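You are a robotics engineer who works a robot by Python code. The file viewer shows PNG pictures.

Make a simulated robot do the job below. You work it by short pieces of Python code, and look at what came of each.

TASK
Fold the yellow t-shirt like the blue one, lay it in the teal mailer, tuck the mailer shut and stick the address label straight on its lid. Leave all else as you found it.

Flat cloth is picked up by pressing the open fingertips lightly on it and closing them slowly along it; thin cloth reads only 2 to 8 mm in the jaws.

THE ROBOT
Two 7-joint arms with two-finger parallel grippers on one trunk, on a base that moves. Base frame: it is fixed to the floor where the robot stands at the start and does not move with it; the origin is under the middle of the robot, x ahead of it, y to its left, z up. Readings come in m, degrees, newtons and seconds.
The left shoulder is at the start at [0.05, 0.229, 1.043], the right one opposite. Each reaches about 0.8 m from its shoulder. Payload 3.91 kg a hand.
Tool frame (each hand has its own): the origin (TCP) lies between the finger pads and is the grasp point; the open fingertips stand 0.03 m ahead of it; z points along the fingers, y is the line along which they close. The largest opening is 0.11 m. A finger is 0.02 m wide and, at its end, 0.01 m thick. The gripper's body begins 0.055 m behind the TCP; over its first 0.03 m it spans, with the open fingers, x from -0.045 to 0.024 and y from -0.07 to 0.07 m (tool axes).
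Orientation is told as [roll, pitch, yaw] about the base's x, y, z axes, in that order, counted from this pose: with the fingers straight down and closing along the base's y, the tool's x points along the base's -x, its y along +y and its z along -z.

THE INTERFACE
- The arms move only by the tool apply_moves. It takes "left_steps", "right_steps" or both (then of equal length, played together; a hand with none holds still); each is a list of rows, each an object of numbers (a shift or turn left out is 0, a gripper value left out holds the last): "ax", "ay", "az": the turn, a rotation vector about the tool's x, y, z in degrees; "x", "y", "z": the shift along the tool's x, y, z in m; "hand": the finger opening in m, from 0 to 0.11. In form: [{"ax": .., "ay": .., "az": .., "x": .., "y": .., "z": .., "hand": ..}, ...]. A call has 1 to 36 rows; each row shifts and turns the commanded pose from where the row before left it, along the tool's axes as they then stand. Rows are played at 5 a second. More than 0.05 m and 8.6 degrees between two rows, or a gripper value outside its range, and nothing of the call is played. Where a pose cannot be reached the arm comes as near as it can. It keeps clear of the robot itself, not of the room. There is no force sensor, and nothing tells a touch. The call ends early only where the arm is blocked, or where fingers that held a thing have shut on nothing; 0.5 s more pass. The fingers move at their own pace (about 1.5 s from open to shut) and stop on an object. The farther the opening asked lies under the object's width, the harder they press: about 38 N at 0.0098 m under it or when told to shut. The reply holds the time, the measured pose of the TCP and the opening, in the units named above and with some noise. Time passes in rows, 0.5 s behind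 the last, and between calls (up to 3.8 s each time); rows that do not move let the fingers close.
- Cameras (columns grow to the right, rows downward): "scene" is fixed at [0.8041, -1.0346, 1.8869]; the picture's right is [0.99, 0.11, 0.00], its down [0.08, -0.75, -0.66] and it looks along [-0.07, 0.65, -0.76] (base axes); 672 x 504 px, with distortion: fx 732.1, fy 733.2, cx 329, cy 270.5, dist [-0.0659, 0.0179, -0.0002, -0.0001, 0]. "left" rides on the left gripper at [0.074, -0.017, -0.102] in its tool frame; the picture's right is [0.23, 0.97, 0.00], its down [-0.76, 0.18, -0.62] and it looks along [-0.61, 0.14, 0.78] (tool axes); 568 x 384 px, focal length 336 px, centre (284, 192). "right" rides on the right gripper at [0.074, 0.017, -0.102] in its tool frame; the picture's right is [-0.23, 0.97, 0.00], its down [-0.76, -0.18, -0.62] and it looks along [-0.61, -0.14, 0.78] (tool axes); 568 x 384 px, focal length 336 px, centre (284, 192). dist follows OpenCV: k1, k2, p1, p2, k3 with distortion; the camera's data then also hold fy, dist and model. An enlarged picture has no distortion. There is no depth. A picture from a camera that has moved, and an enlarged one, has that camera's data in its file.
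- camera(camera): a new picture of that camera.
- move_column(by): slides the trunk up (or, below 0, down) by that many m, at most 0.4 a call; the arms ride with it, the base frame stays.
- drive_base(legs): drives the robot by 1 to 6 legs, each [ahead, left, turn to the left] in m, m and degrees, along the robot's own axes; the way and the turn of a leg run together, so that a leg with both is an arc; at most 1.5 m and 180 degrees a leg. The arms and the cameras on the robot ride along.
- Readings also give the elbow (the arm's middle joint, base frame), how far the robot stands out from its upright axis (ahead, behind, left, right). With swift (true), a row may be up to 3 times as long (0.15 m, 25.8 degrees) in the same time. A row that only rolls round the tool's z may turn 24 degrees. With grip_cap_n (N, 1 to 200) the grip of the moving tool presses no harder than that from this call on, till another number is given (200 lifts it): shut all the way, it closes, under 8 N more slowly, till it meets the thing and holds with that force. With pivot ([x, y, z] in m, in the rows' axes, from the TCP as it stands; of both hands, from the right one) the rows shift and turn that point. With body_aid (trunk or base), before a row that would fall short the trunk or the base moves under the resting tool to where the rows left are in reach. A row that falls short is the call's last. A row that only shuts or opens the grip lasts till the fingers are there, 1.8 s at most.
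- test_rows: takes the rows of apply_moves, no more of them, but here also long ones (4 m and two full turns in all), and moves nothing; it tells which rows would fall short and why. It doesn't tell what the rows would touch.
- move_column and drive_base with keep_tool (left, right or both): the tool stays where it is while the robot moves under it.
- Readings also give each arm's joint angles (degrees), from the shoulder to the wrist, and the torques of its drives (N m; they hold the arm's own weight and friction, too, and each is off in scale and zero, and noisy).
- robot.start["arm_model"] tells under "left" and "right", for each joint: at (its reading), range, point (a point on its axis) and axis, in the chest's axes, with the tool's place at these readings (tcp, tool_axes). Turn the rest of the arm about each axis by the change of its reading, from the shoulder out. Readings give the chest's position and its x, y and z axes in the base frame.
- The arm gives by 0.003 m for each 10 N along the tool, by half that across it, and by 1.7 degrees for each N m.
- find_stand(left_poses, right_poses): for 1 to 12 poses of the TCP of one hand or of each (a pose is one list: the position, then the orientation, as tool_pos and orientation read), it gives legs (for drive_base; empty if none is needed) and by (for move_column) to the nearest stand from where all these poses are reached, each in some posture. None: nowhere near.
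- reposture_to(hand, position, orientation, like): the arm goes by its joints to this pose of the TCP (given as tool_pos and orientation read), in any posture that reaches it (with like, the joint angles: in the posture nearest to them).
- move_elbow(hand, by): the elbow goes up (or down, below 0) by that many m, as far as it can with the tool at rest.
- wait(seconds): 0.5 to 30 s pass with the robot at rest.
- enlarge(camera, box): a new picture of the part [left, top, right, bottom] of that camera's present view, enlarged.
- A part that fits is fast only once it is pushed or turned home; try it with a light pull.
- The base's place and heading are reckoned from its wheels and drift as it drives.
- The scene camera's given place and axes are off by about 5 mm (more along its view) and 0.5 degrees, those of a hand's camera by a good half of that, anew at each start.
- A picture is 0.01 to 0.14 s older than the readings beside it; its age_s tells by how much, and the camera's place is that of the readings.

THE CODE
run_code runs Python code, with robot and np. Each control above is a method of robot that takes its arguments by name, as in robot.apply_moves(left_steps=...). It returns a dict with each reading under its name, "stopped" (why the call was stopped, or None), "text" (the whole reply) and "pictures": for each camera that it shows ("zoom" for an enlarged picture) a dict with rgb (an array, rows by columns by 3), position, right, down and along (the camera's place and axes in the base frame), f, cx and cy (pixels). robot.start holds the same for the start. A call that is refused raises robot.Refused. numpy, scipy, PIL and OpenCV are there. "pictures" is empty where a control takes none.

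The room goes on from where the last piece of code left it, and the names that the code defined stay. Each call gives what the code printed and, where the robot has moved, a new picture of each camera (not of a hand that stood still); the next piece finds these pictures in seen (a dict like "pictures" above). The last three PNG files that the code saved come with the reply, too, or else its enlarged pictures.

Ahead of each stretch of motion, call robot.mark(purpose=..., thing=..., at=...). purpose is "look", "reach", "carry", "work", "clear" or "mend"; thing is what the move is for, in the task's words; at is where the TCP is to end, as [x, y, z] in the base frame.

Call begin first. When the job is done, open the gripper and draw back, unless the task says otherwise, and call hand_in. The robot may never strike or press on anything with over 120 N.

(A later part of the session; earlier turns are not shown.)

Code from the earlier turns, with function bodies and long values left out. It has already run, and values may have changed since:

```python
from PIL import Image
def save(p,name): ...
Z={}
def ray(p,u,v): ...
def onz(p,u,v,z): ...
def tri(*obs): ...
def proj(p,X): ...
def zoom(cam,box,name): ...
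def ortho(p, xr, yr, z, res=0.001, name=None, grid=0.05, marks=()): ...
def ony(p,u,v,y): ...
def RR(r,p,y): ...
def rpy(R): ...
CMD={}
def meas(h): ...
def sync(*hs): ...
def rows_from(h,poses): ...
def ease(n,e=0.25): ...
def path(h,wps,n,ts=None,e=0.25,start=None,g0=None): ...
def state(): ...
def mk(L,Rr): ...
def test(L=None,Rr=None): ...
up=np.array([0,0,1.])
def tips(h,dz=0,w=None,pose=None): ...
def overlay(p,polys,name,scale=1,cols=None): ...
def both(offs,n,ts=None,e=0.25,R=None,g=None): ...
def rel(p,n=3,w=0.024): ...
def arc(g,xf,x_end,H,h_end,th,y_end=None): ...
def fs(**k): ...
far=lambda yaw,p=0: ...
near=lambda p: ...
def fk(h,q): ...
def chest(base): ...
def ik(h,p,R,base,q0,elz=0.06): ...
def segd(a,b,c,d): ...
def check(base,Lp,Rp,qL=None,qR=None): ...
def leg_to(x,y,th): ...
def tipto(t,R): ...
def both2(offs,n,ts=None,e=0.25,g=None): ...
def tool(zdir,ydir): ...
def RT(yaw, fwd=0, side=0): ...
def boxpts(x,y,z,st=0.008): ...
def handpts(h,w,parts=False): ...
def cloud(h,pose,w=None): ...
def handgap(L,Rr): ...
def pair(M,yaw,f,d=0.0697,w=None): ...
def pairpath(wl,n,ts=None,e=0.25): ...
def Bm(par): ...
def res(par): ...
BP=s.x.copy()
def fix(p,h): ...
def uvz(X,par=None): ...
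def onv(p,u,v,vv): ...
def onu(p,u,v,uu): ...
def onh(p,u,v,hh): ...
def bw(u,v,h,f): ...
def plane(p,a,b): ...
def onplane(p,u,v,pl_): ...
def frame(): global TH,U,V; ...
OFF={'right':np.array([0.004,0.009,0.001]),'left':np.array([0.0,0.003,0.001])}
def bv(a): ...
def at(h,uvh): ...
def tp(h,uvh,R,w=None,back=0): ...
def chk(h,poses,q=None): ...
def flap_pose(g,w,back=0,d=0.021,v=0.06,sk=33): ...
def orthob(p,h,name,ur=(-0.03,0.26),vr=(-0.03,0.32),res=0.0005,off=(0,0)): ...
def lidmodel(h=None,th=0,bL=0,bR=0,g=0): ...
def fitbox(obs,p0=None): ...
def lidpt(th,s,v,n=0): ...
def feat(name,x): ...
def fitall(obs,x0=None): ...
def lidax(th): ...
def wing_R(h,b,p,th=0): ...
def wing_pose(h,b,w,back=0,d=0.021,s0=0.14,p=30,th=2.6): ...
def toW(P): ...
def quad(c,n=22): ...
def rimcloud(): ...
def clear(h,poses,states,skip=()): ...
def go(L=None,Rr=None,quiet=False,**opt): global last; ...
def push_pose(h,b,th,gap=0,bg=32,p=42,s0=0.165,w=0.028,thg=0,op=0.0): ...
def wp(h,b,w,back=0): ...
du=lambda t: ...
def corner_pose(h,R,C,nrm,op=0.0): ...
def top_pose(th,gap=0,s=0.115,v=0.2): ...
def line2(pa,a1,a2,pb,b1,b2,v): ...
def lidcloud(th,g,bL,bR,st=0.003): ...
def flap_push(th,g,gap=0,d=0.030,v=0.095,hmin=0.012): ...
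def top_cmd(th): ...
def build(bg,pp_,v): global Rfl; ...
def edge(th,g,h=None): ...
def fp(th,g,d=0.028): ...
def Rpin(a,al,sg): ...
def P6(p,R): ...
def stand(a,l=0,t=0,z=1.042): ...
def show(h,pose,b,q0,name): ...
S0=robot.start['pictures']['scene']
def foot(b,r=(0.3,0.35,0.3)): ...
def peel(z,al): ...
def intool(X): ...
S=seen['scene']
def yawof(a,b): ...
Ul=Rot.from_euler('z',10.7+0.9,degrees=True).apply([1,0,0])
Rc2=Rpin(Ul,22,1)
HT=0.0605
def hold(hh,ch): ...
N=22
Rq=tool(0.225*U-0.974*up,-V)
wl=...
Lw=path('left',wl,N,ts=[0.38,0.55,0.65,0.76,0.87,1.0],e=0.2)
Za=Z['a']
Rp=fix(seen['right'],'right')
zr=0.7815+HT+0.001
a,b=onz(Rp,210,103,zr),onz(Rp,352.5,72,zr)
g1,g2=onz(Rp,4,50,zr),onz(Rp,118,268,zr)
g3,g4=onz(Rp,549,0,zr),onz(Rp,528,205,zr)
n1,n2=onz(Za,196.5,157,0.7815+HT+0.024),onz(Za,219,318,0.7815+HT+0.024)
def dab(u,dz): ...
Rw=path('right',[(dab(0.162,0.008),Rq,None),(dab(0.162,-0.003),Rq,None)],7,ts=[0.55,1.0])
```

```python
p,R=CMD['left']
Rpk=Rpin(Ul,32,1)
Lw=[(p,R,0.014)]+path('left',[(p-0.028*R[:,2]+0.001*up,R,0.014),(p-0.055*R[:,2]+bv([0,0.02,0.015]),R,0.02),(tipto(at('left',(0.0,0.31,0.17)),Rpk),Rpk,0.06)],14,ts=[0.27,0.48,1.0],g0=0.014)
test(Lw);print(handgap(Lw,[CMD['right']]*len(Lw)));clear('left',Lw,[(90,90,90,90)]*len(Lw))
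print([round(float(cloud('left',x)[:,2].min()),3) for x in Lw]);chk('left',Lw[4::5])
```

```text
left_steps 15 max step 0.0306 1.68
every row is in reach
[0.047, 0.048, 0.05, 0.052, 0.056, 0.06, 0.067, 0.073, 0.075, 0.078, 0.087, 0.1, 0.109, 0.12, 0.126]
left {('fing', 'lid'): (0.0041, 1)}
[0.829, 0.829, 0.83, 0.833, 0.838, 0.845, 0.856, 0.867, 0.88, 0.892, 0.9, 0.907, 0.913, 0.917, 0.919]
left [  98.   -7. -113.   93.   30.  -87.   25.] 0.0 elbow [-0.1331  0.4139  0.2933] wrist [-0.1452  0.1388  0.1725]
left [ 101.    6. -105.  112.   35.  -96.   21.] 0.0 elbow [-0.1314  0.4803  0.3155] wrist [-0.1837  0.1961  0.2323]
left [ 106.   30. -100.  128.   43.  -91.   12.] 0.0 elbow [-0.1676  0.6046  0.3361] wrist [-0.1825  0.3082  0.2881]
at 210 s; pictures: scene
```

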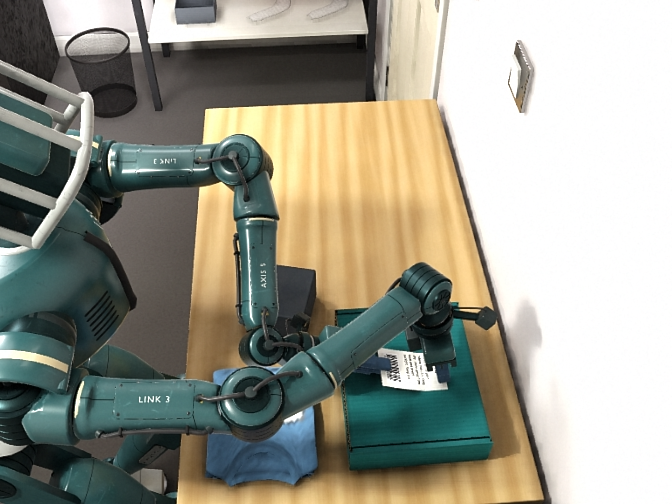

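```python
Lw=[(p,R,0.014)]+path('left',[(p-0.036*R[:,2]+0.001*up,R,0.014)],6,g0=0.014)
robot.mark(purpose='clear',thing='address label',at=list(map(float,Lw[-1][0])))
go(Lw)
zoom('scene',[330,310,490,430],'a')
```

```text
left [ 0.7693 -0.3603  0.8883] [68.0, 0.0, -78.6] w 0.0139 err mm [-0.6 -0.   0.5] deg 0.2
   q [103.2, -8.3, -116.7, 95.5, 35.2, -86.5, 30.1] tq [12.8, 1.78, 4.63, 0.51, -0.87, -0.46, 0.12] elb [0.5651, -0.1319, 1.1019]
right [ 0.9137 -0.3257  0.8756] [-0.3, 13.0, -169.1] w 0.0343 err mm [-0.3  0.3  4.8] deg 0.3
   q [86.8, 6.6, -76.1, 43.3, -109.3, 86.0, 34.8] tq [12.21, -1.13, 3.07, 1.28, -0.12, -0.3, -0.12] elb [0.6511, -0.5349, 1.029]
t 212.8 base [0.2512, -0.3573, 10.6] chest [0.2519, -0.3586, 1.0414] stopped None
at 213 s; pictures: scene, left, z_a.png
```

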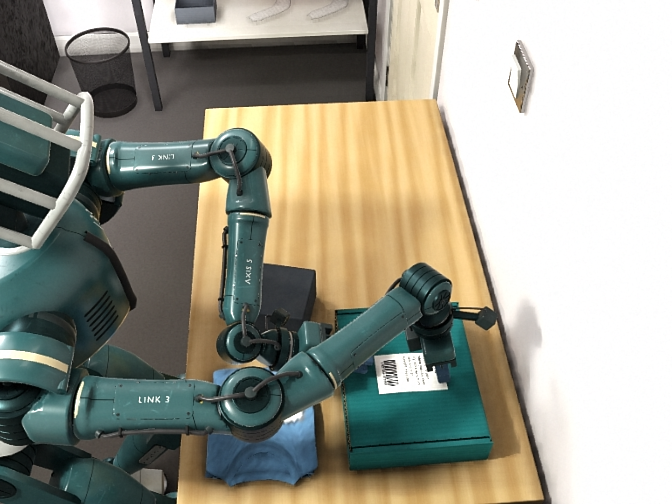

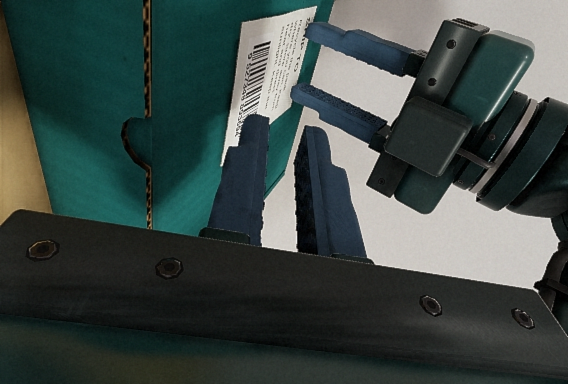

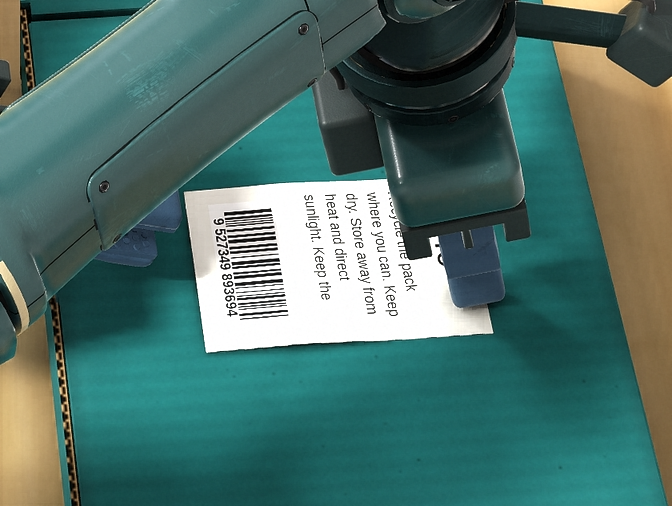

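```python
us=[0.162,0.140,0.116,0.091,0.068];Rw=[]
for u0,u1 in zip(us,us[1:]):
    Rw+=[(dab(u0,0.006),Rq,None),(dab((u0+u1)/2,0.0095),Rq,None),(dab(u1,0.006),Rq,None),(dab(u1,-0.003),Rq,None),(dab(u1,-0.003),Rq,None)]
p,R=CMD['left']
Lw=path('left',[(p-0.02*R[:,2]+bv([0,0.025,0.015]),R,0.02),(tipto(at('left',(0.0,0.31,0.17)),Rpk),Rpk,0.06)],11,ts=[0.3,1.0])
Lw+=[Lw[-1]]*(len(Rw)-len(Lw))
test(Lw,Rw);g=handgap(Lw,Rw);print(g)
if min(g)>0.03:
    robot.mark(purpose='work',thing='address label',at=list(map(float,Rw[-1][0])))
    go(Lw,Rw)
    zoom('scene',[320,290,510,475],'a')
```

```text
left_steps 20 max step 0.0297 1.58
right_steps 20 max step 0.013 0.0
every row is in reach
[0.067, 0.061, 0.051, 0.051, 0.053, 0.059, 0.062, 0.056, 0.071, 0.087, 0.096, 0.09, 0.086, 0.087, 0.087, 0.086, 0.084, 0.083, 0.083, 0.083]
left [ 0.6969 -0.203   0.9686] [58.0, 0.1, -78.4] w 0.0612 err mm [-0.3 -0.5 -0.3] deg 0.1
   q [118.3, 26.9, -111.2, 128.5, 47.8, -83.3, 20.4] tq [12.74, 0.73, 4.95, 0.13, -0.74, -0.25, 0.07] elb [0.488, 0.0429, 1.171]
right [ 0.8217 -0.3444  0.873 ] [-0.2, 13.0, -169.1] w 0.0343 err mm [-0.  -0.6  2.2] deg 0.2
   q [82.8, 22.1, -76.2, 80.8, -109.2, 92.3, 55.5] tq [11.89, -0.69, 5.37, 1.28, -0.03, -0.22, -0.13] elb [0.6489, -0.619, 1.01]
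t 217.3 base [0.2512, -0.3573, 10.6] chest [0.2523, -0.3586, 1.0423] stopped None
at 217 s; pictures: scene, right, left, z_a.png
```

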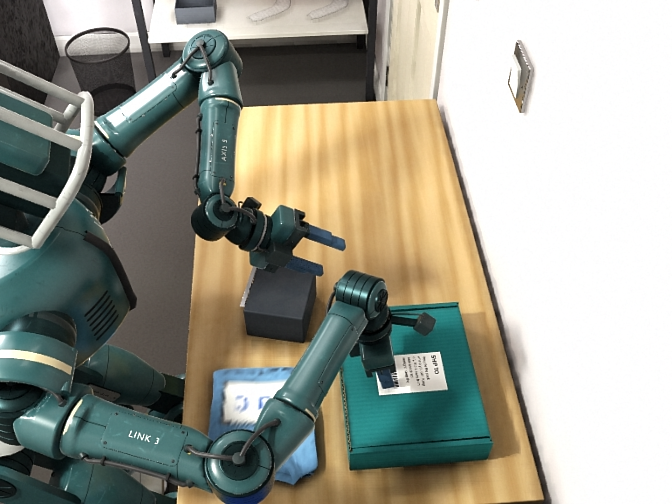

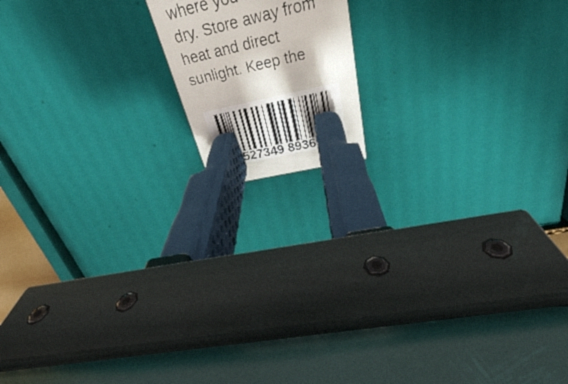

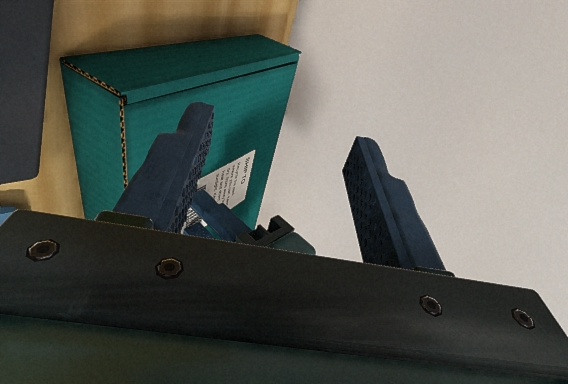

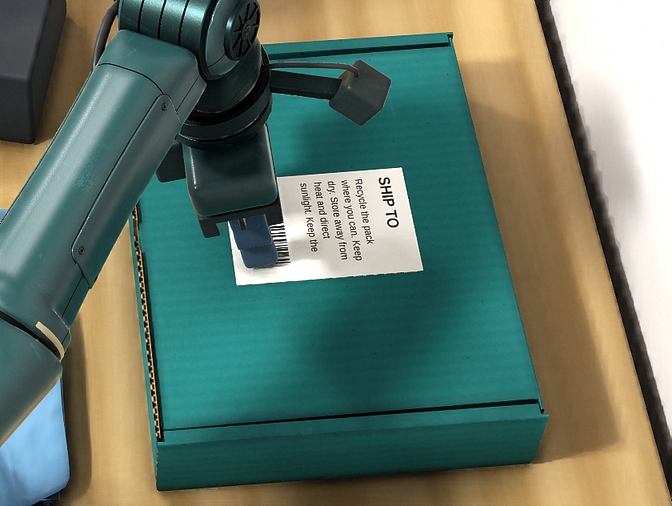

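```python
Rw=[(dab(0.068,-0.0052),Rq,None),(dab(0.068,-0.007),Rq,None),(dab(0.068,-0.007),Rq,None)]
robot.mark(purpose='work',thing='address label',at=list(map(float,Rw[-1][0])))
go(None,Rw)
c=proj(S,np.array([Bm(BP)(0.02,0.02,0.06)]))[0]
zoom('scene',[int(c[0]-30),int(c[1]-30),int(c[0]+50),int(c[1]+35)],'a')
```

```text
left [ 0.6964 -0.2031  0.9691] [58.1, 0.0, -78.4] w 0.0612 err mm [-0.8 -0.6  0.2] deg 0.1
   q [118.3, 26.9, -111.2, 128.5, 47.7, -83.3, 20.4] tq [11.87, 0.2, 4.94, 0.0, -0.77, -0.26, 0.05] elb [0.488, 0.0429, 1.171]
right [ 0.8216 -0.3445  0.8729] [-0.3, 13.2, -169.2] w 0.0343 err mm [-0.1 -0.7  6.1] deg 0.4
   q [82.7, 22.1, -76.2, 80.9, -109.3, 92.1, 55.5] tq [9.03, -1.02, 3.18, 1.09, 0.18, -0.23, -0.1] elb [0.6489, -0.619, 1.01]
t 217.9 base [0.2512, -0.3573, 10.6] chest [0.2517, -0.3587, 1.0424] stopped None
at 218 s; pictures: scene, z_a.png
```

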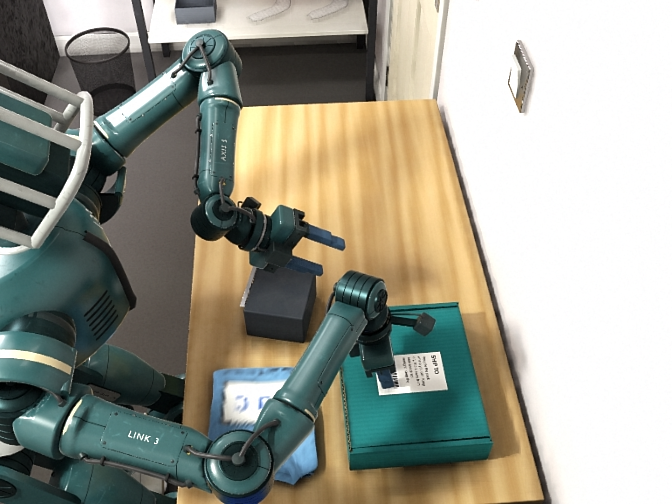

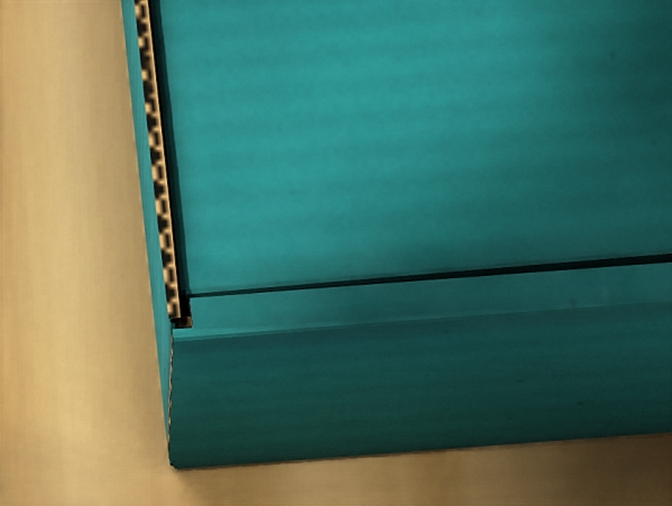

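```python
p,R=CMD['right']
Rw=path('right',[(p+0.035*up,R,0.036),(tipto(at('right',(-0.05,0.0,0.2)),Rq),Rq,0.08)],11,ts=[0.27,1.0])
test(None,Rw)
robot.mark(purpose='clear',thing='address label',at=list(map(float,Rw[-1][0])))
go(None,Rw)
Zm=zoom('scene',[320,290,510,475],'m')
zoom('scene',[368,340,458,408],'a')
```

```text
right_steps 11 max step 0.0455 0.0
every row is in reach
left [ 0.6968 -0.203   0.9686] [58.0, 0.1, -78.4] w 0.0612 err mm [-0.4 -0.5 -0.3] deg 0.1
   q [119.1, 26.7, -111.7, 128.5, 48.1, -82.9, 20.8] tq [11.47, 0.17, 4.79, -0.1, -0.75, -0.27, 0.05] elb [0.487, 0.042, 1.174]
right [ 0.7244 -0.506   1.0116] [-0.2, 13.0, -169.0] w 0.0809 err mm [-0.2 -0.6 -0.1] deg 0.2
   q [100.5, 53.4, -73.0, 111.1, -85.7, 104.2, 57.4] tq [10.06, -2.06, 6.02, -0.9, -0.24, -0.17, -0.13] elb [0.5783, -0.7731, 1.084]
t 220.7 base [0.2512, -0.3572, 10.6] chest [0.2526, -0.3585, 1.0416] stopped None
at 221 s; pictures: scene, right, z_m.png, z_a.png
```

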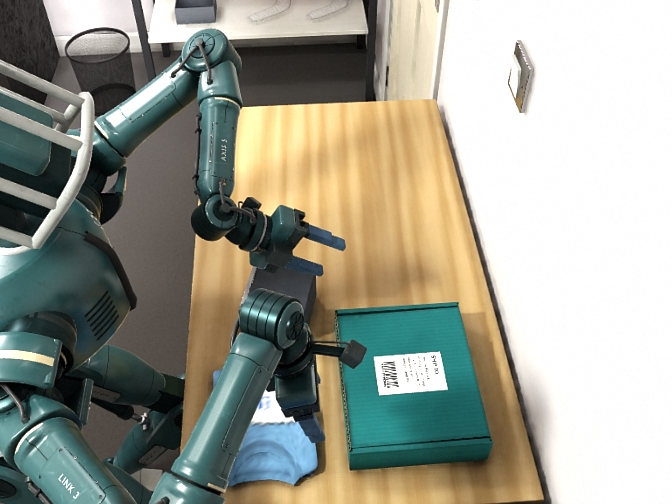

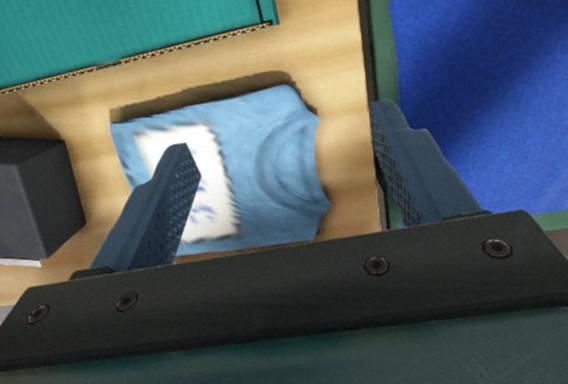

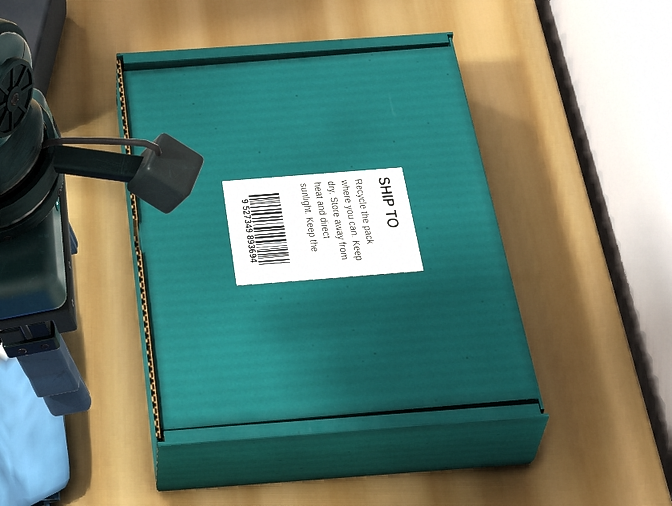

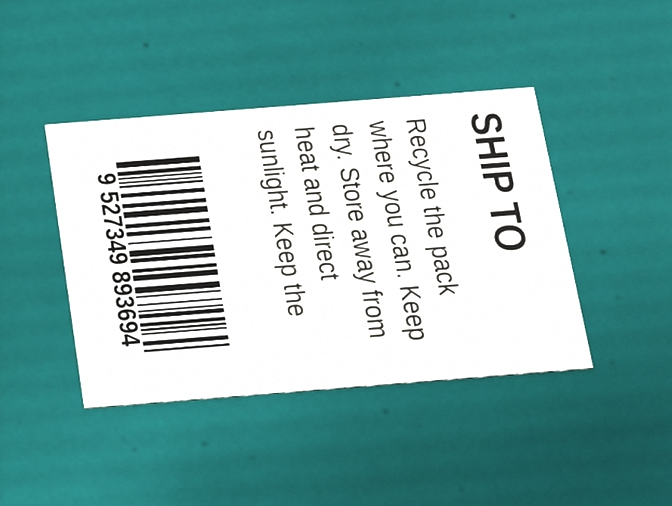

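```python
Za=Z['a']
ST=fitall([(Zm,(157,491),'FRb'),(Zm,(157,448),'FRt'),(Zm,(529,464),'BRb'),(Zm,(549,415),'BRt'),(Zm,(117,54),'FLt'),(Zm,(454,32),'BLt')],[BP[0],BP[1],BP[2],91,90,90,90]);BP[:3]=ST[:3];frame()
q=[onz(Za,*uv,0.7815+h) for uv,h in(((44.5,124.5),0.0585),((534,87),0.060),((594,368),0.060),((84,408),0.0585))]
print(np.round([uvz(x) for x in q],4))
print('label vs mailer, deg',[round(yawof(q[0],q[3])-np.degrees(BP[2]),1),round(yawof(q[1],q[2])-np.degrees(BP[2]),1),round(yawof(q[1],q[0])+90-np.degrees(BP[2]),1),round(yawof(q[2],q[3])+90-np.degrees(BP[2]),1)])
S=seen['scene']
A=Image.fromarray(S0['rgb']).crop((180,240,540,504)).resize((720,528));B_=Image.fromarray(S['rgb']).crop((180,240,540,504)).resize((720,528))
Image.blend(A,B_,0.5).save('cmp.png')
zoom('left',[40,20,320,210],'l')
```

```text
box [ 0.7772 -0.504 ] 10.97 lid,flap,wingL,wingR [91. 90. 90. 90.] res [-0.9  0.3  0.7 -2.1  1.8 -0.3 -0.4  1.1 -0.5  0.3 -0.8  1. ] moved [-0.0028  0.0092]
[[0.0585 0.1783 0.0585]
 [0.1735 0.1787 0.06  ]
 [0.1734 0.1024 0.06  ]
 [0.0583 0.102  0.0585]]
label vs mailer, deg [np.float64(-0.2), np.float64(-0.1), np.float64(0.2), np.float64(0.2)]
at 221 s; pictures: cmp.png, z_l.png
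```

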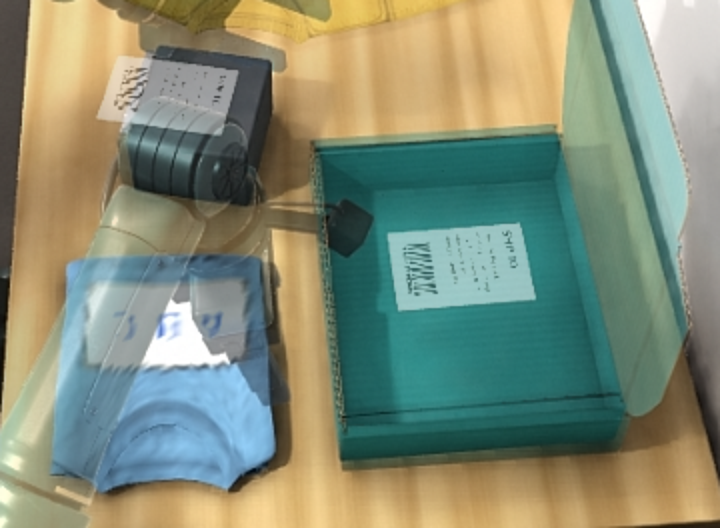

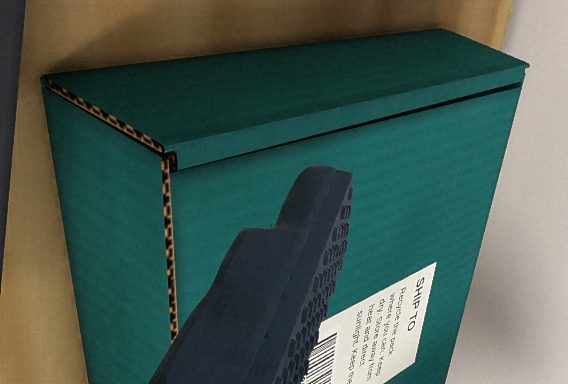

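Request:
hand_in()

```text
Handed in.
```

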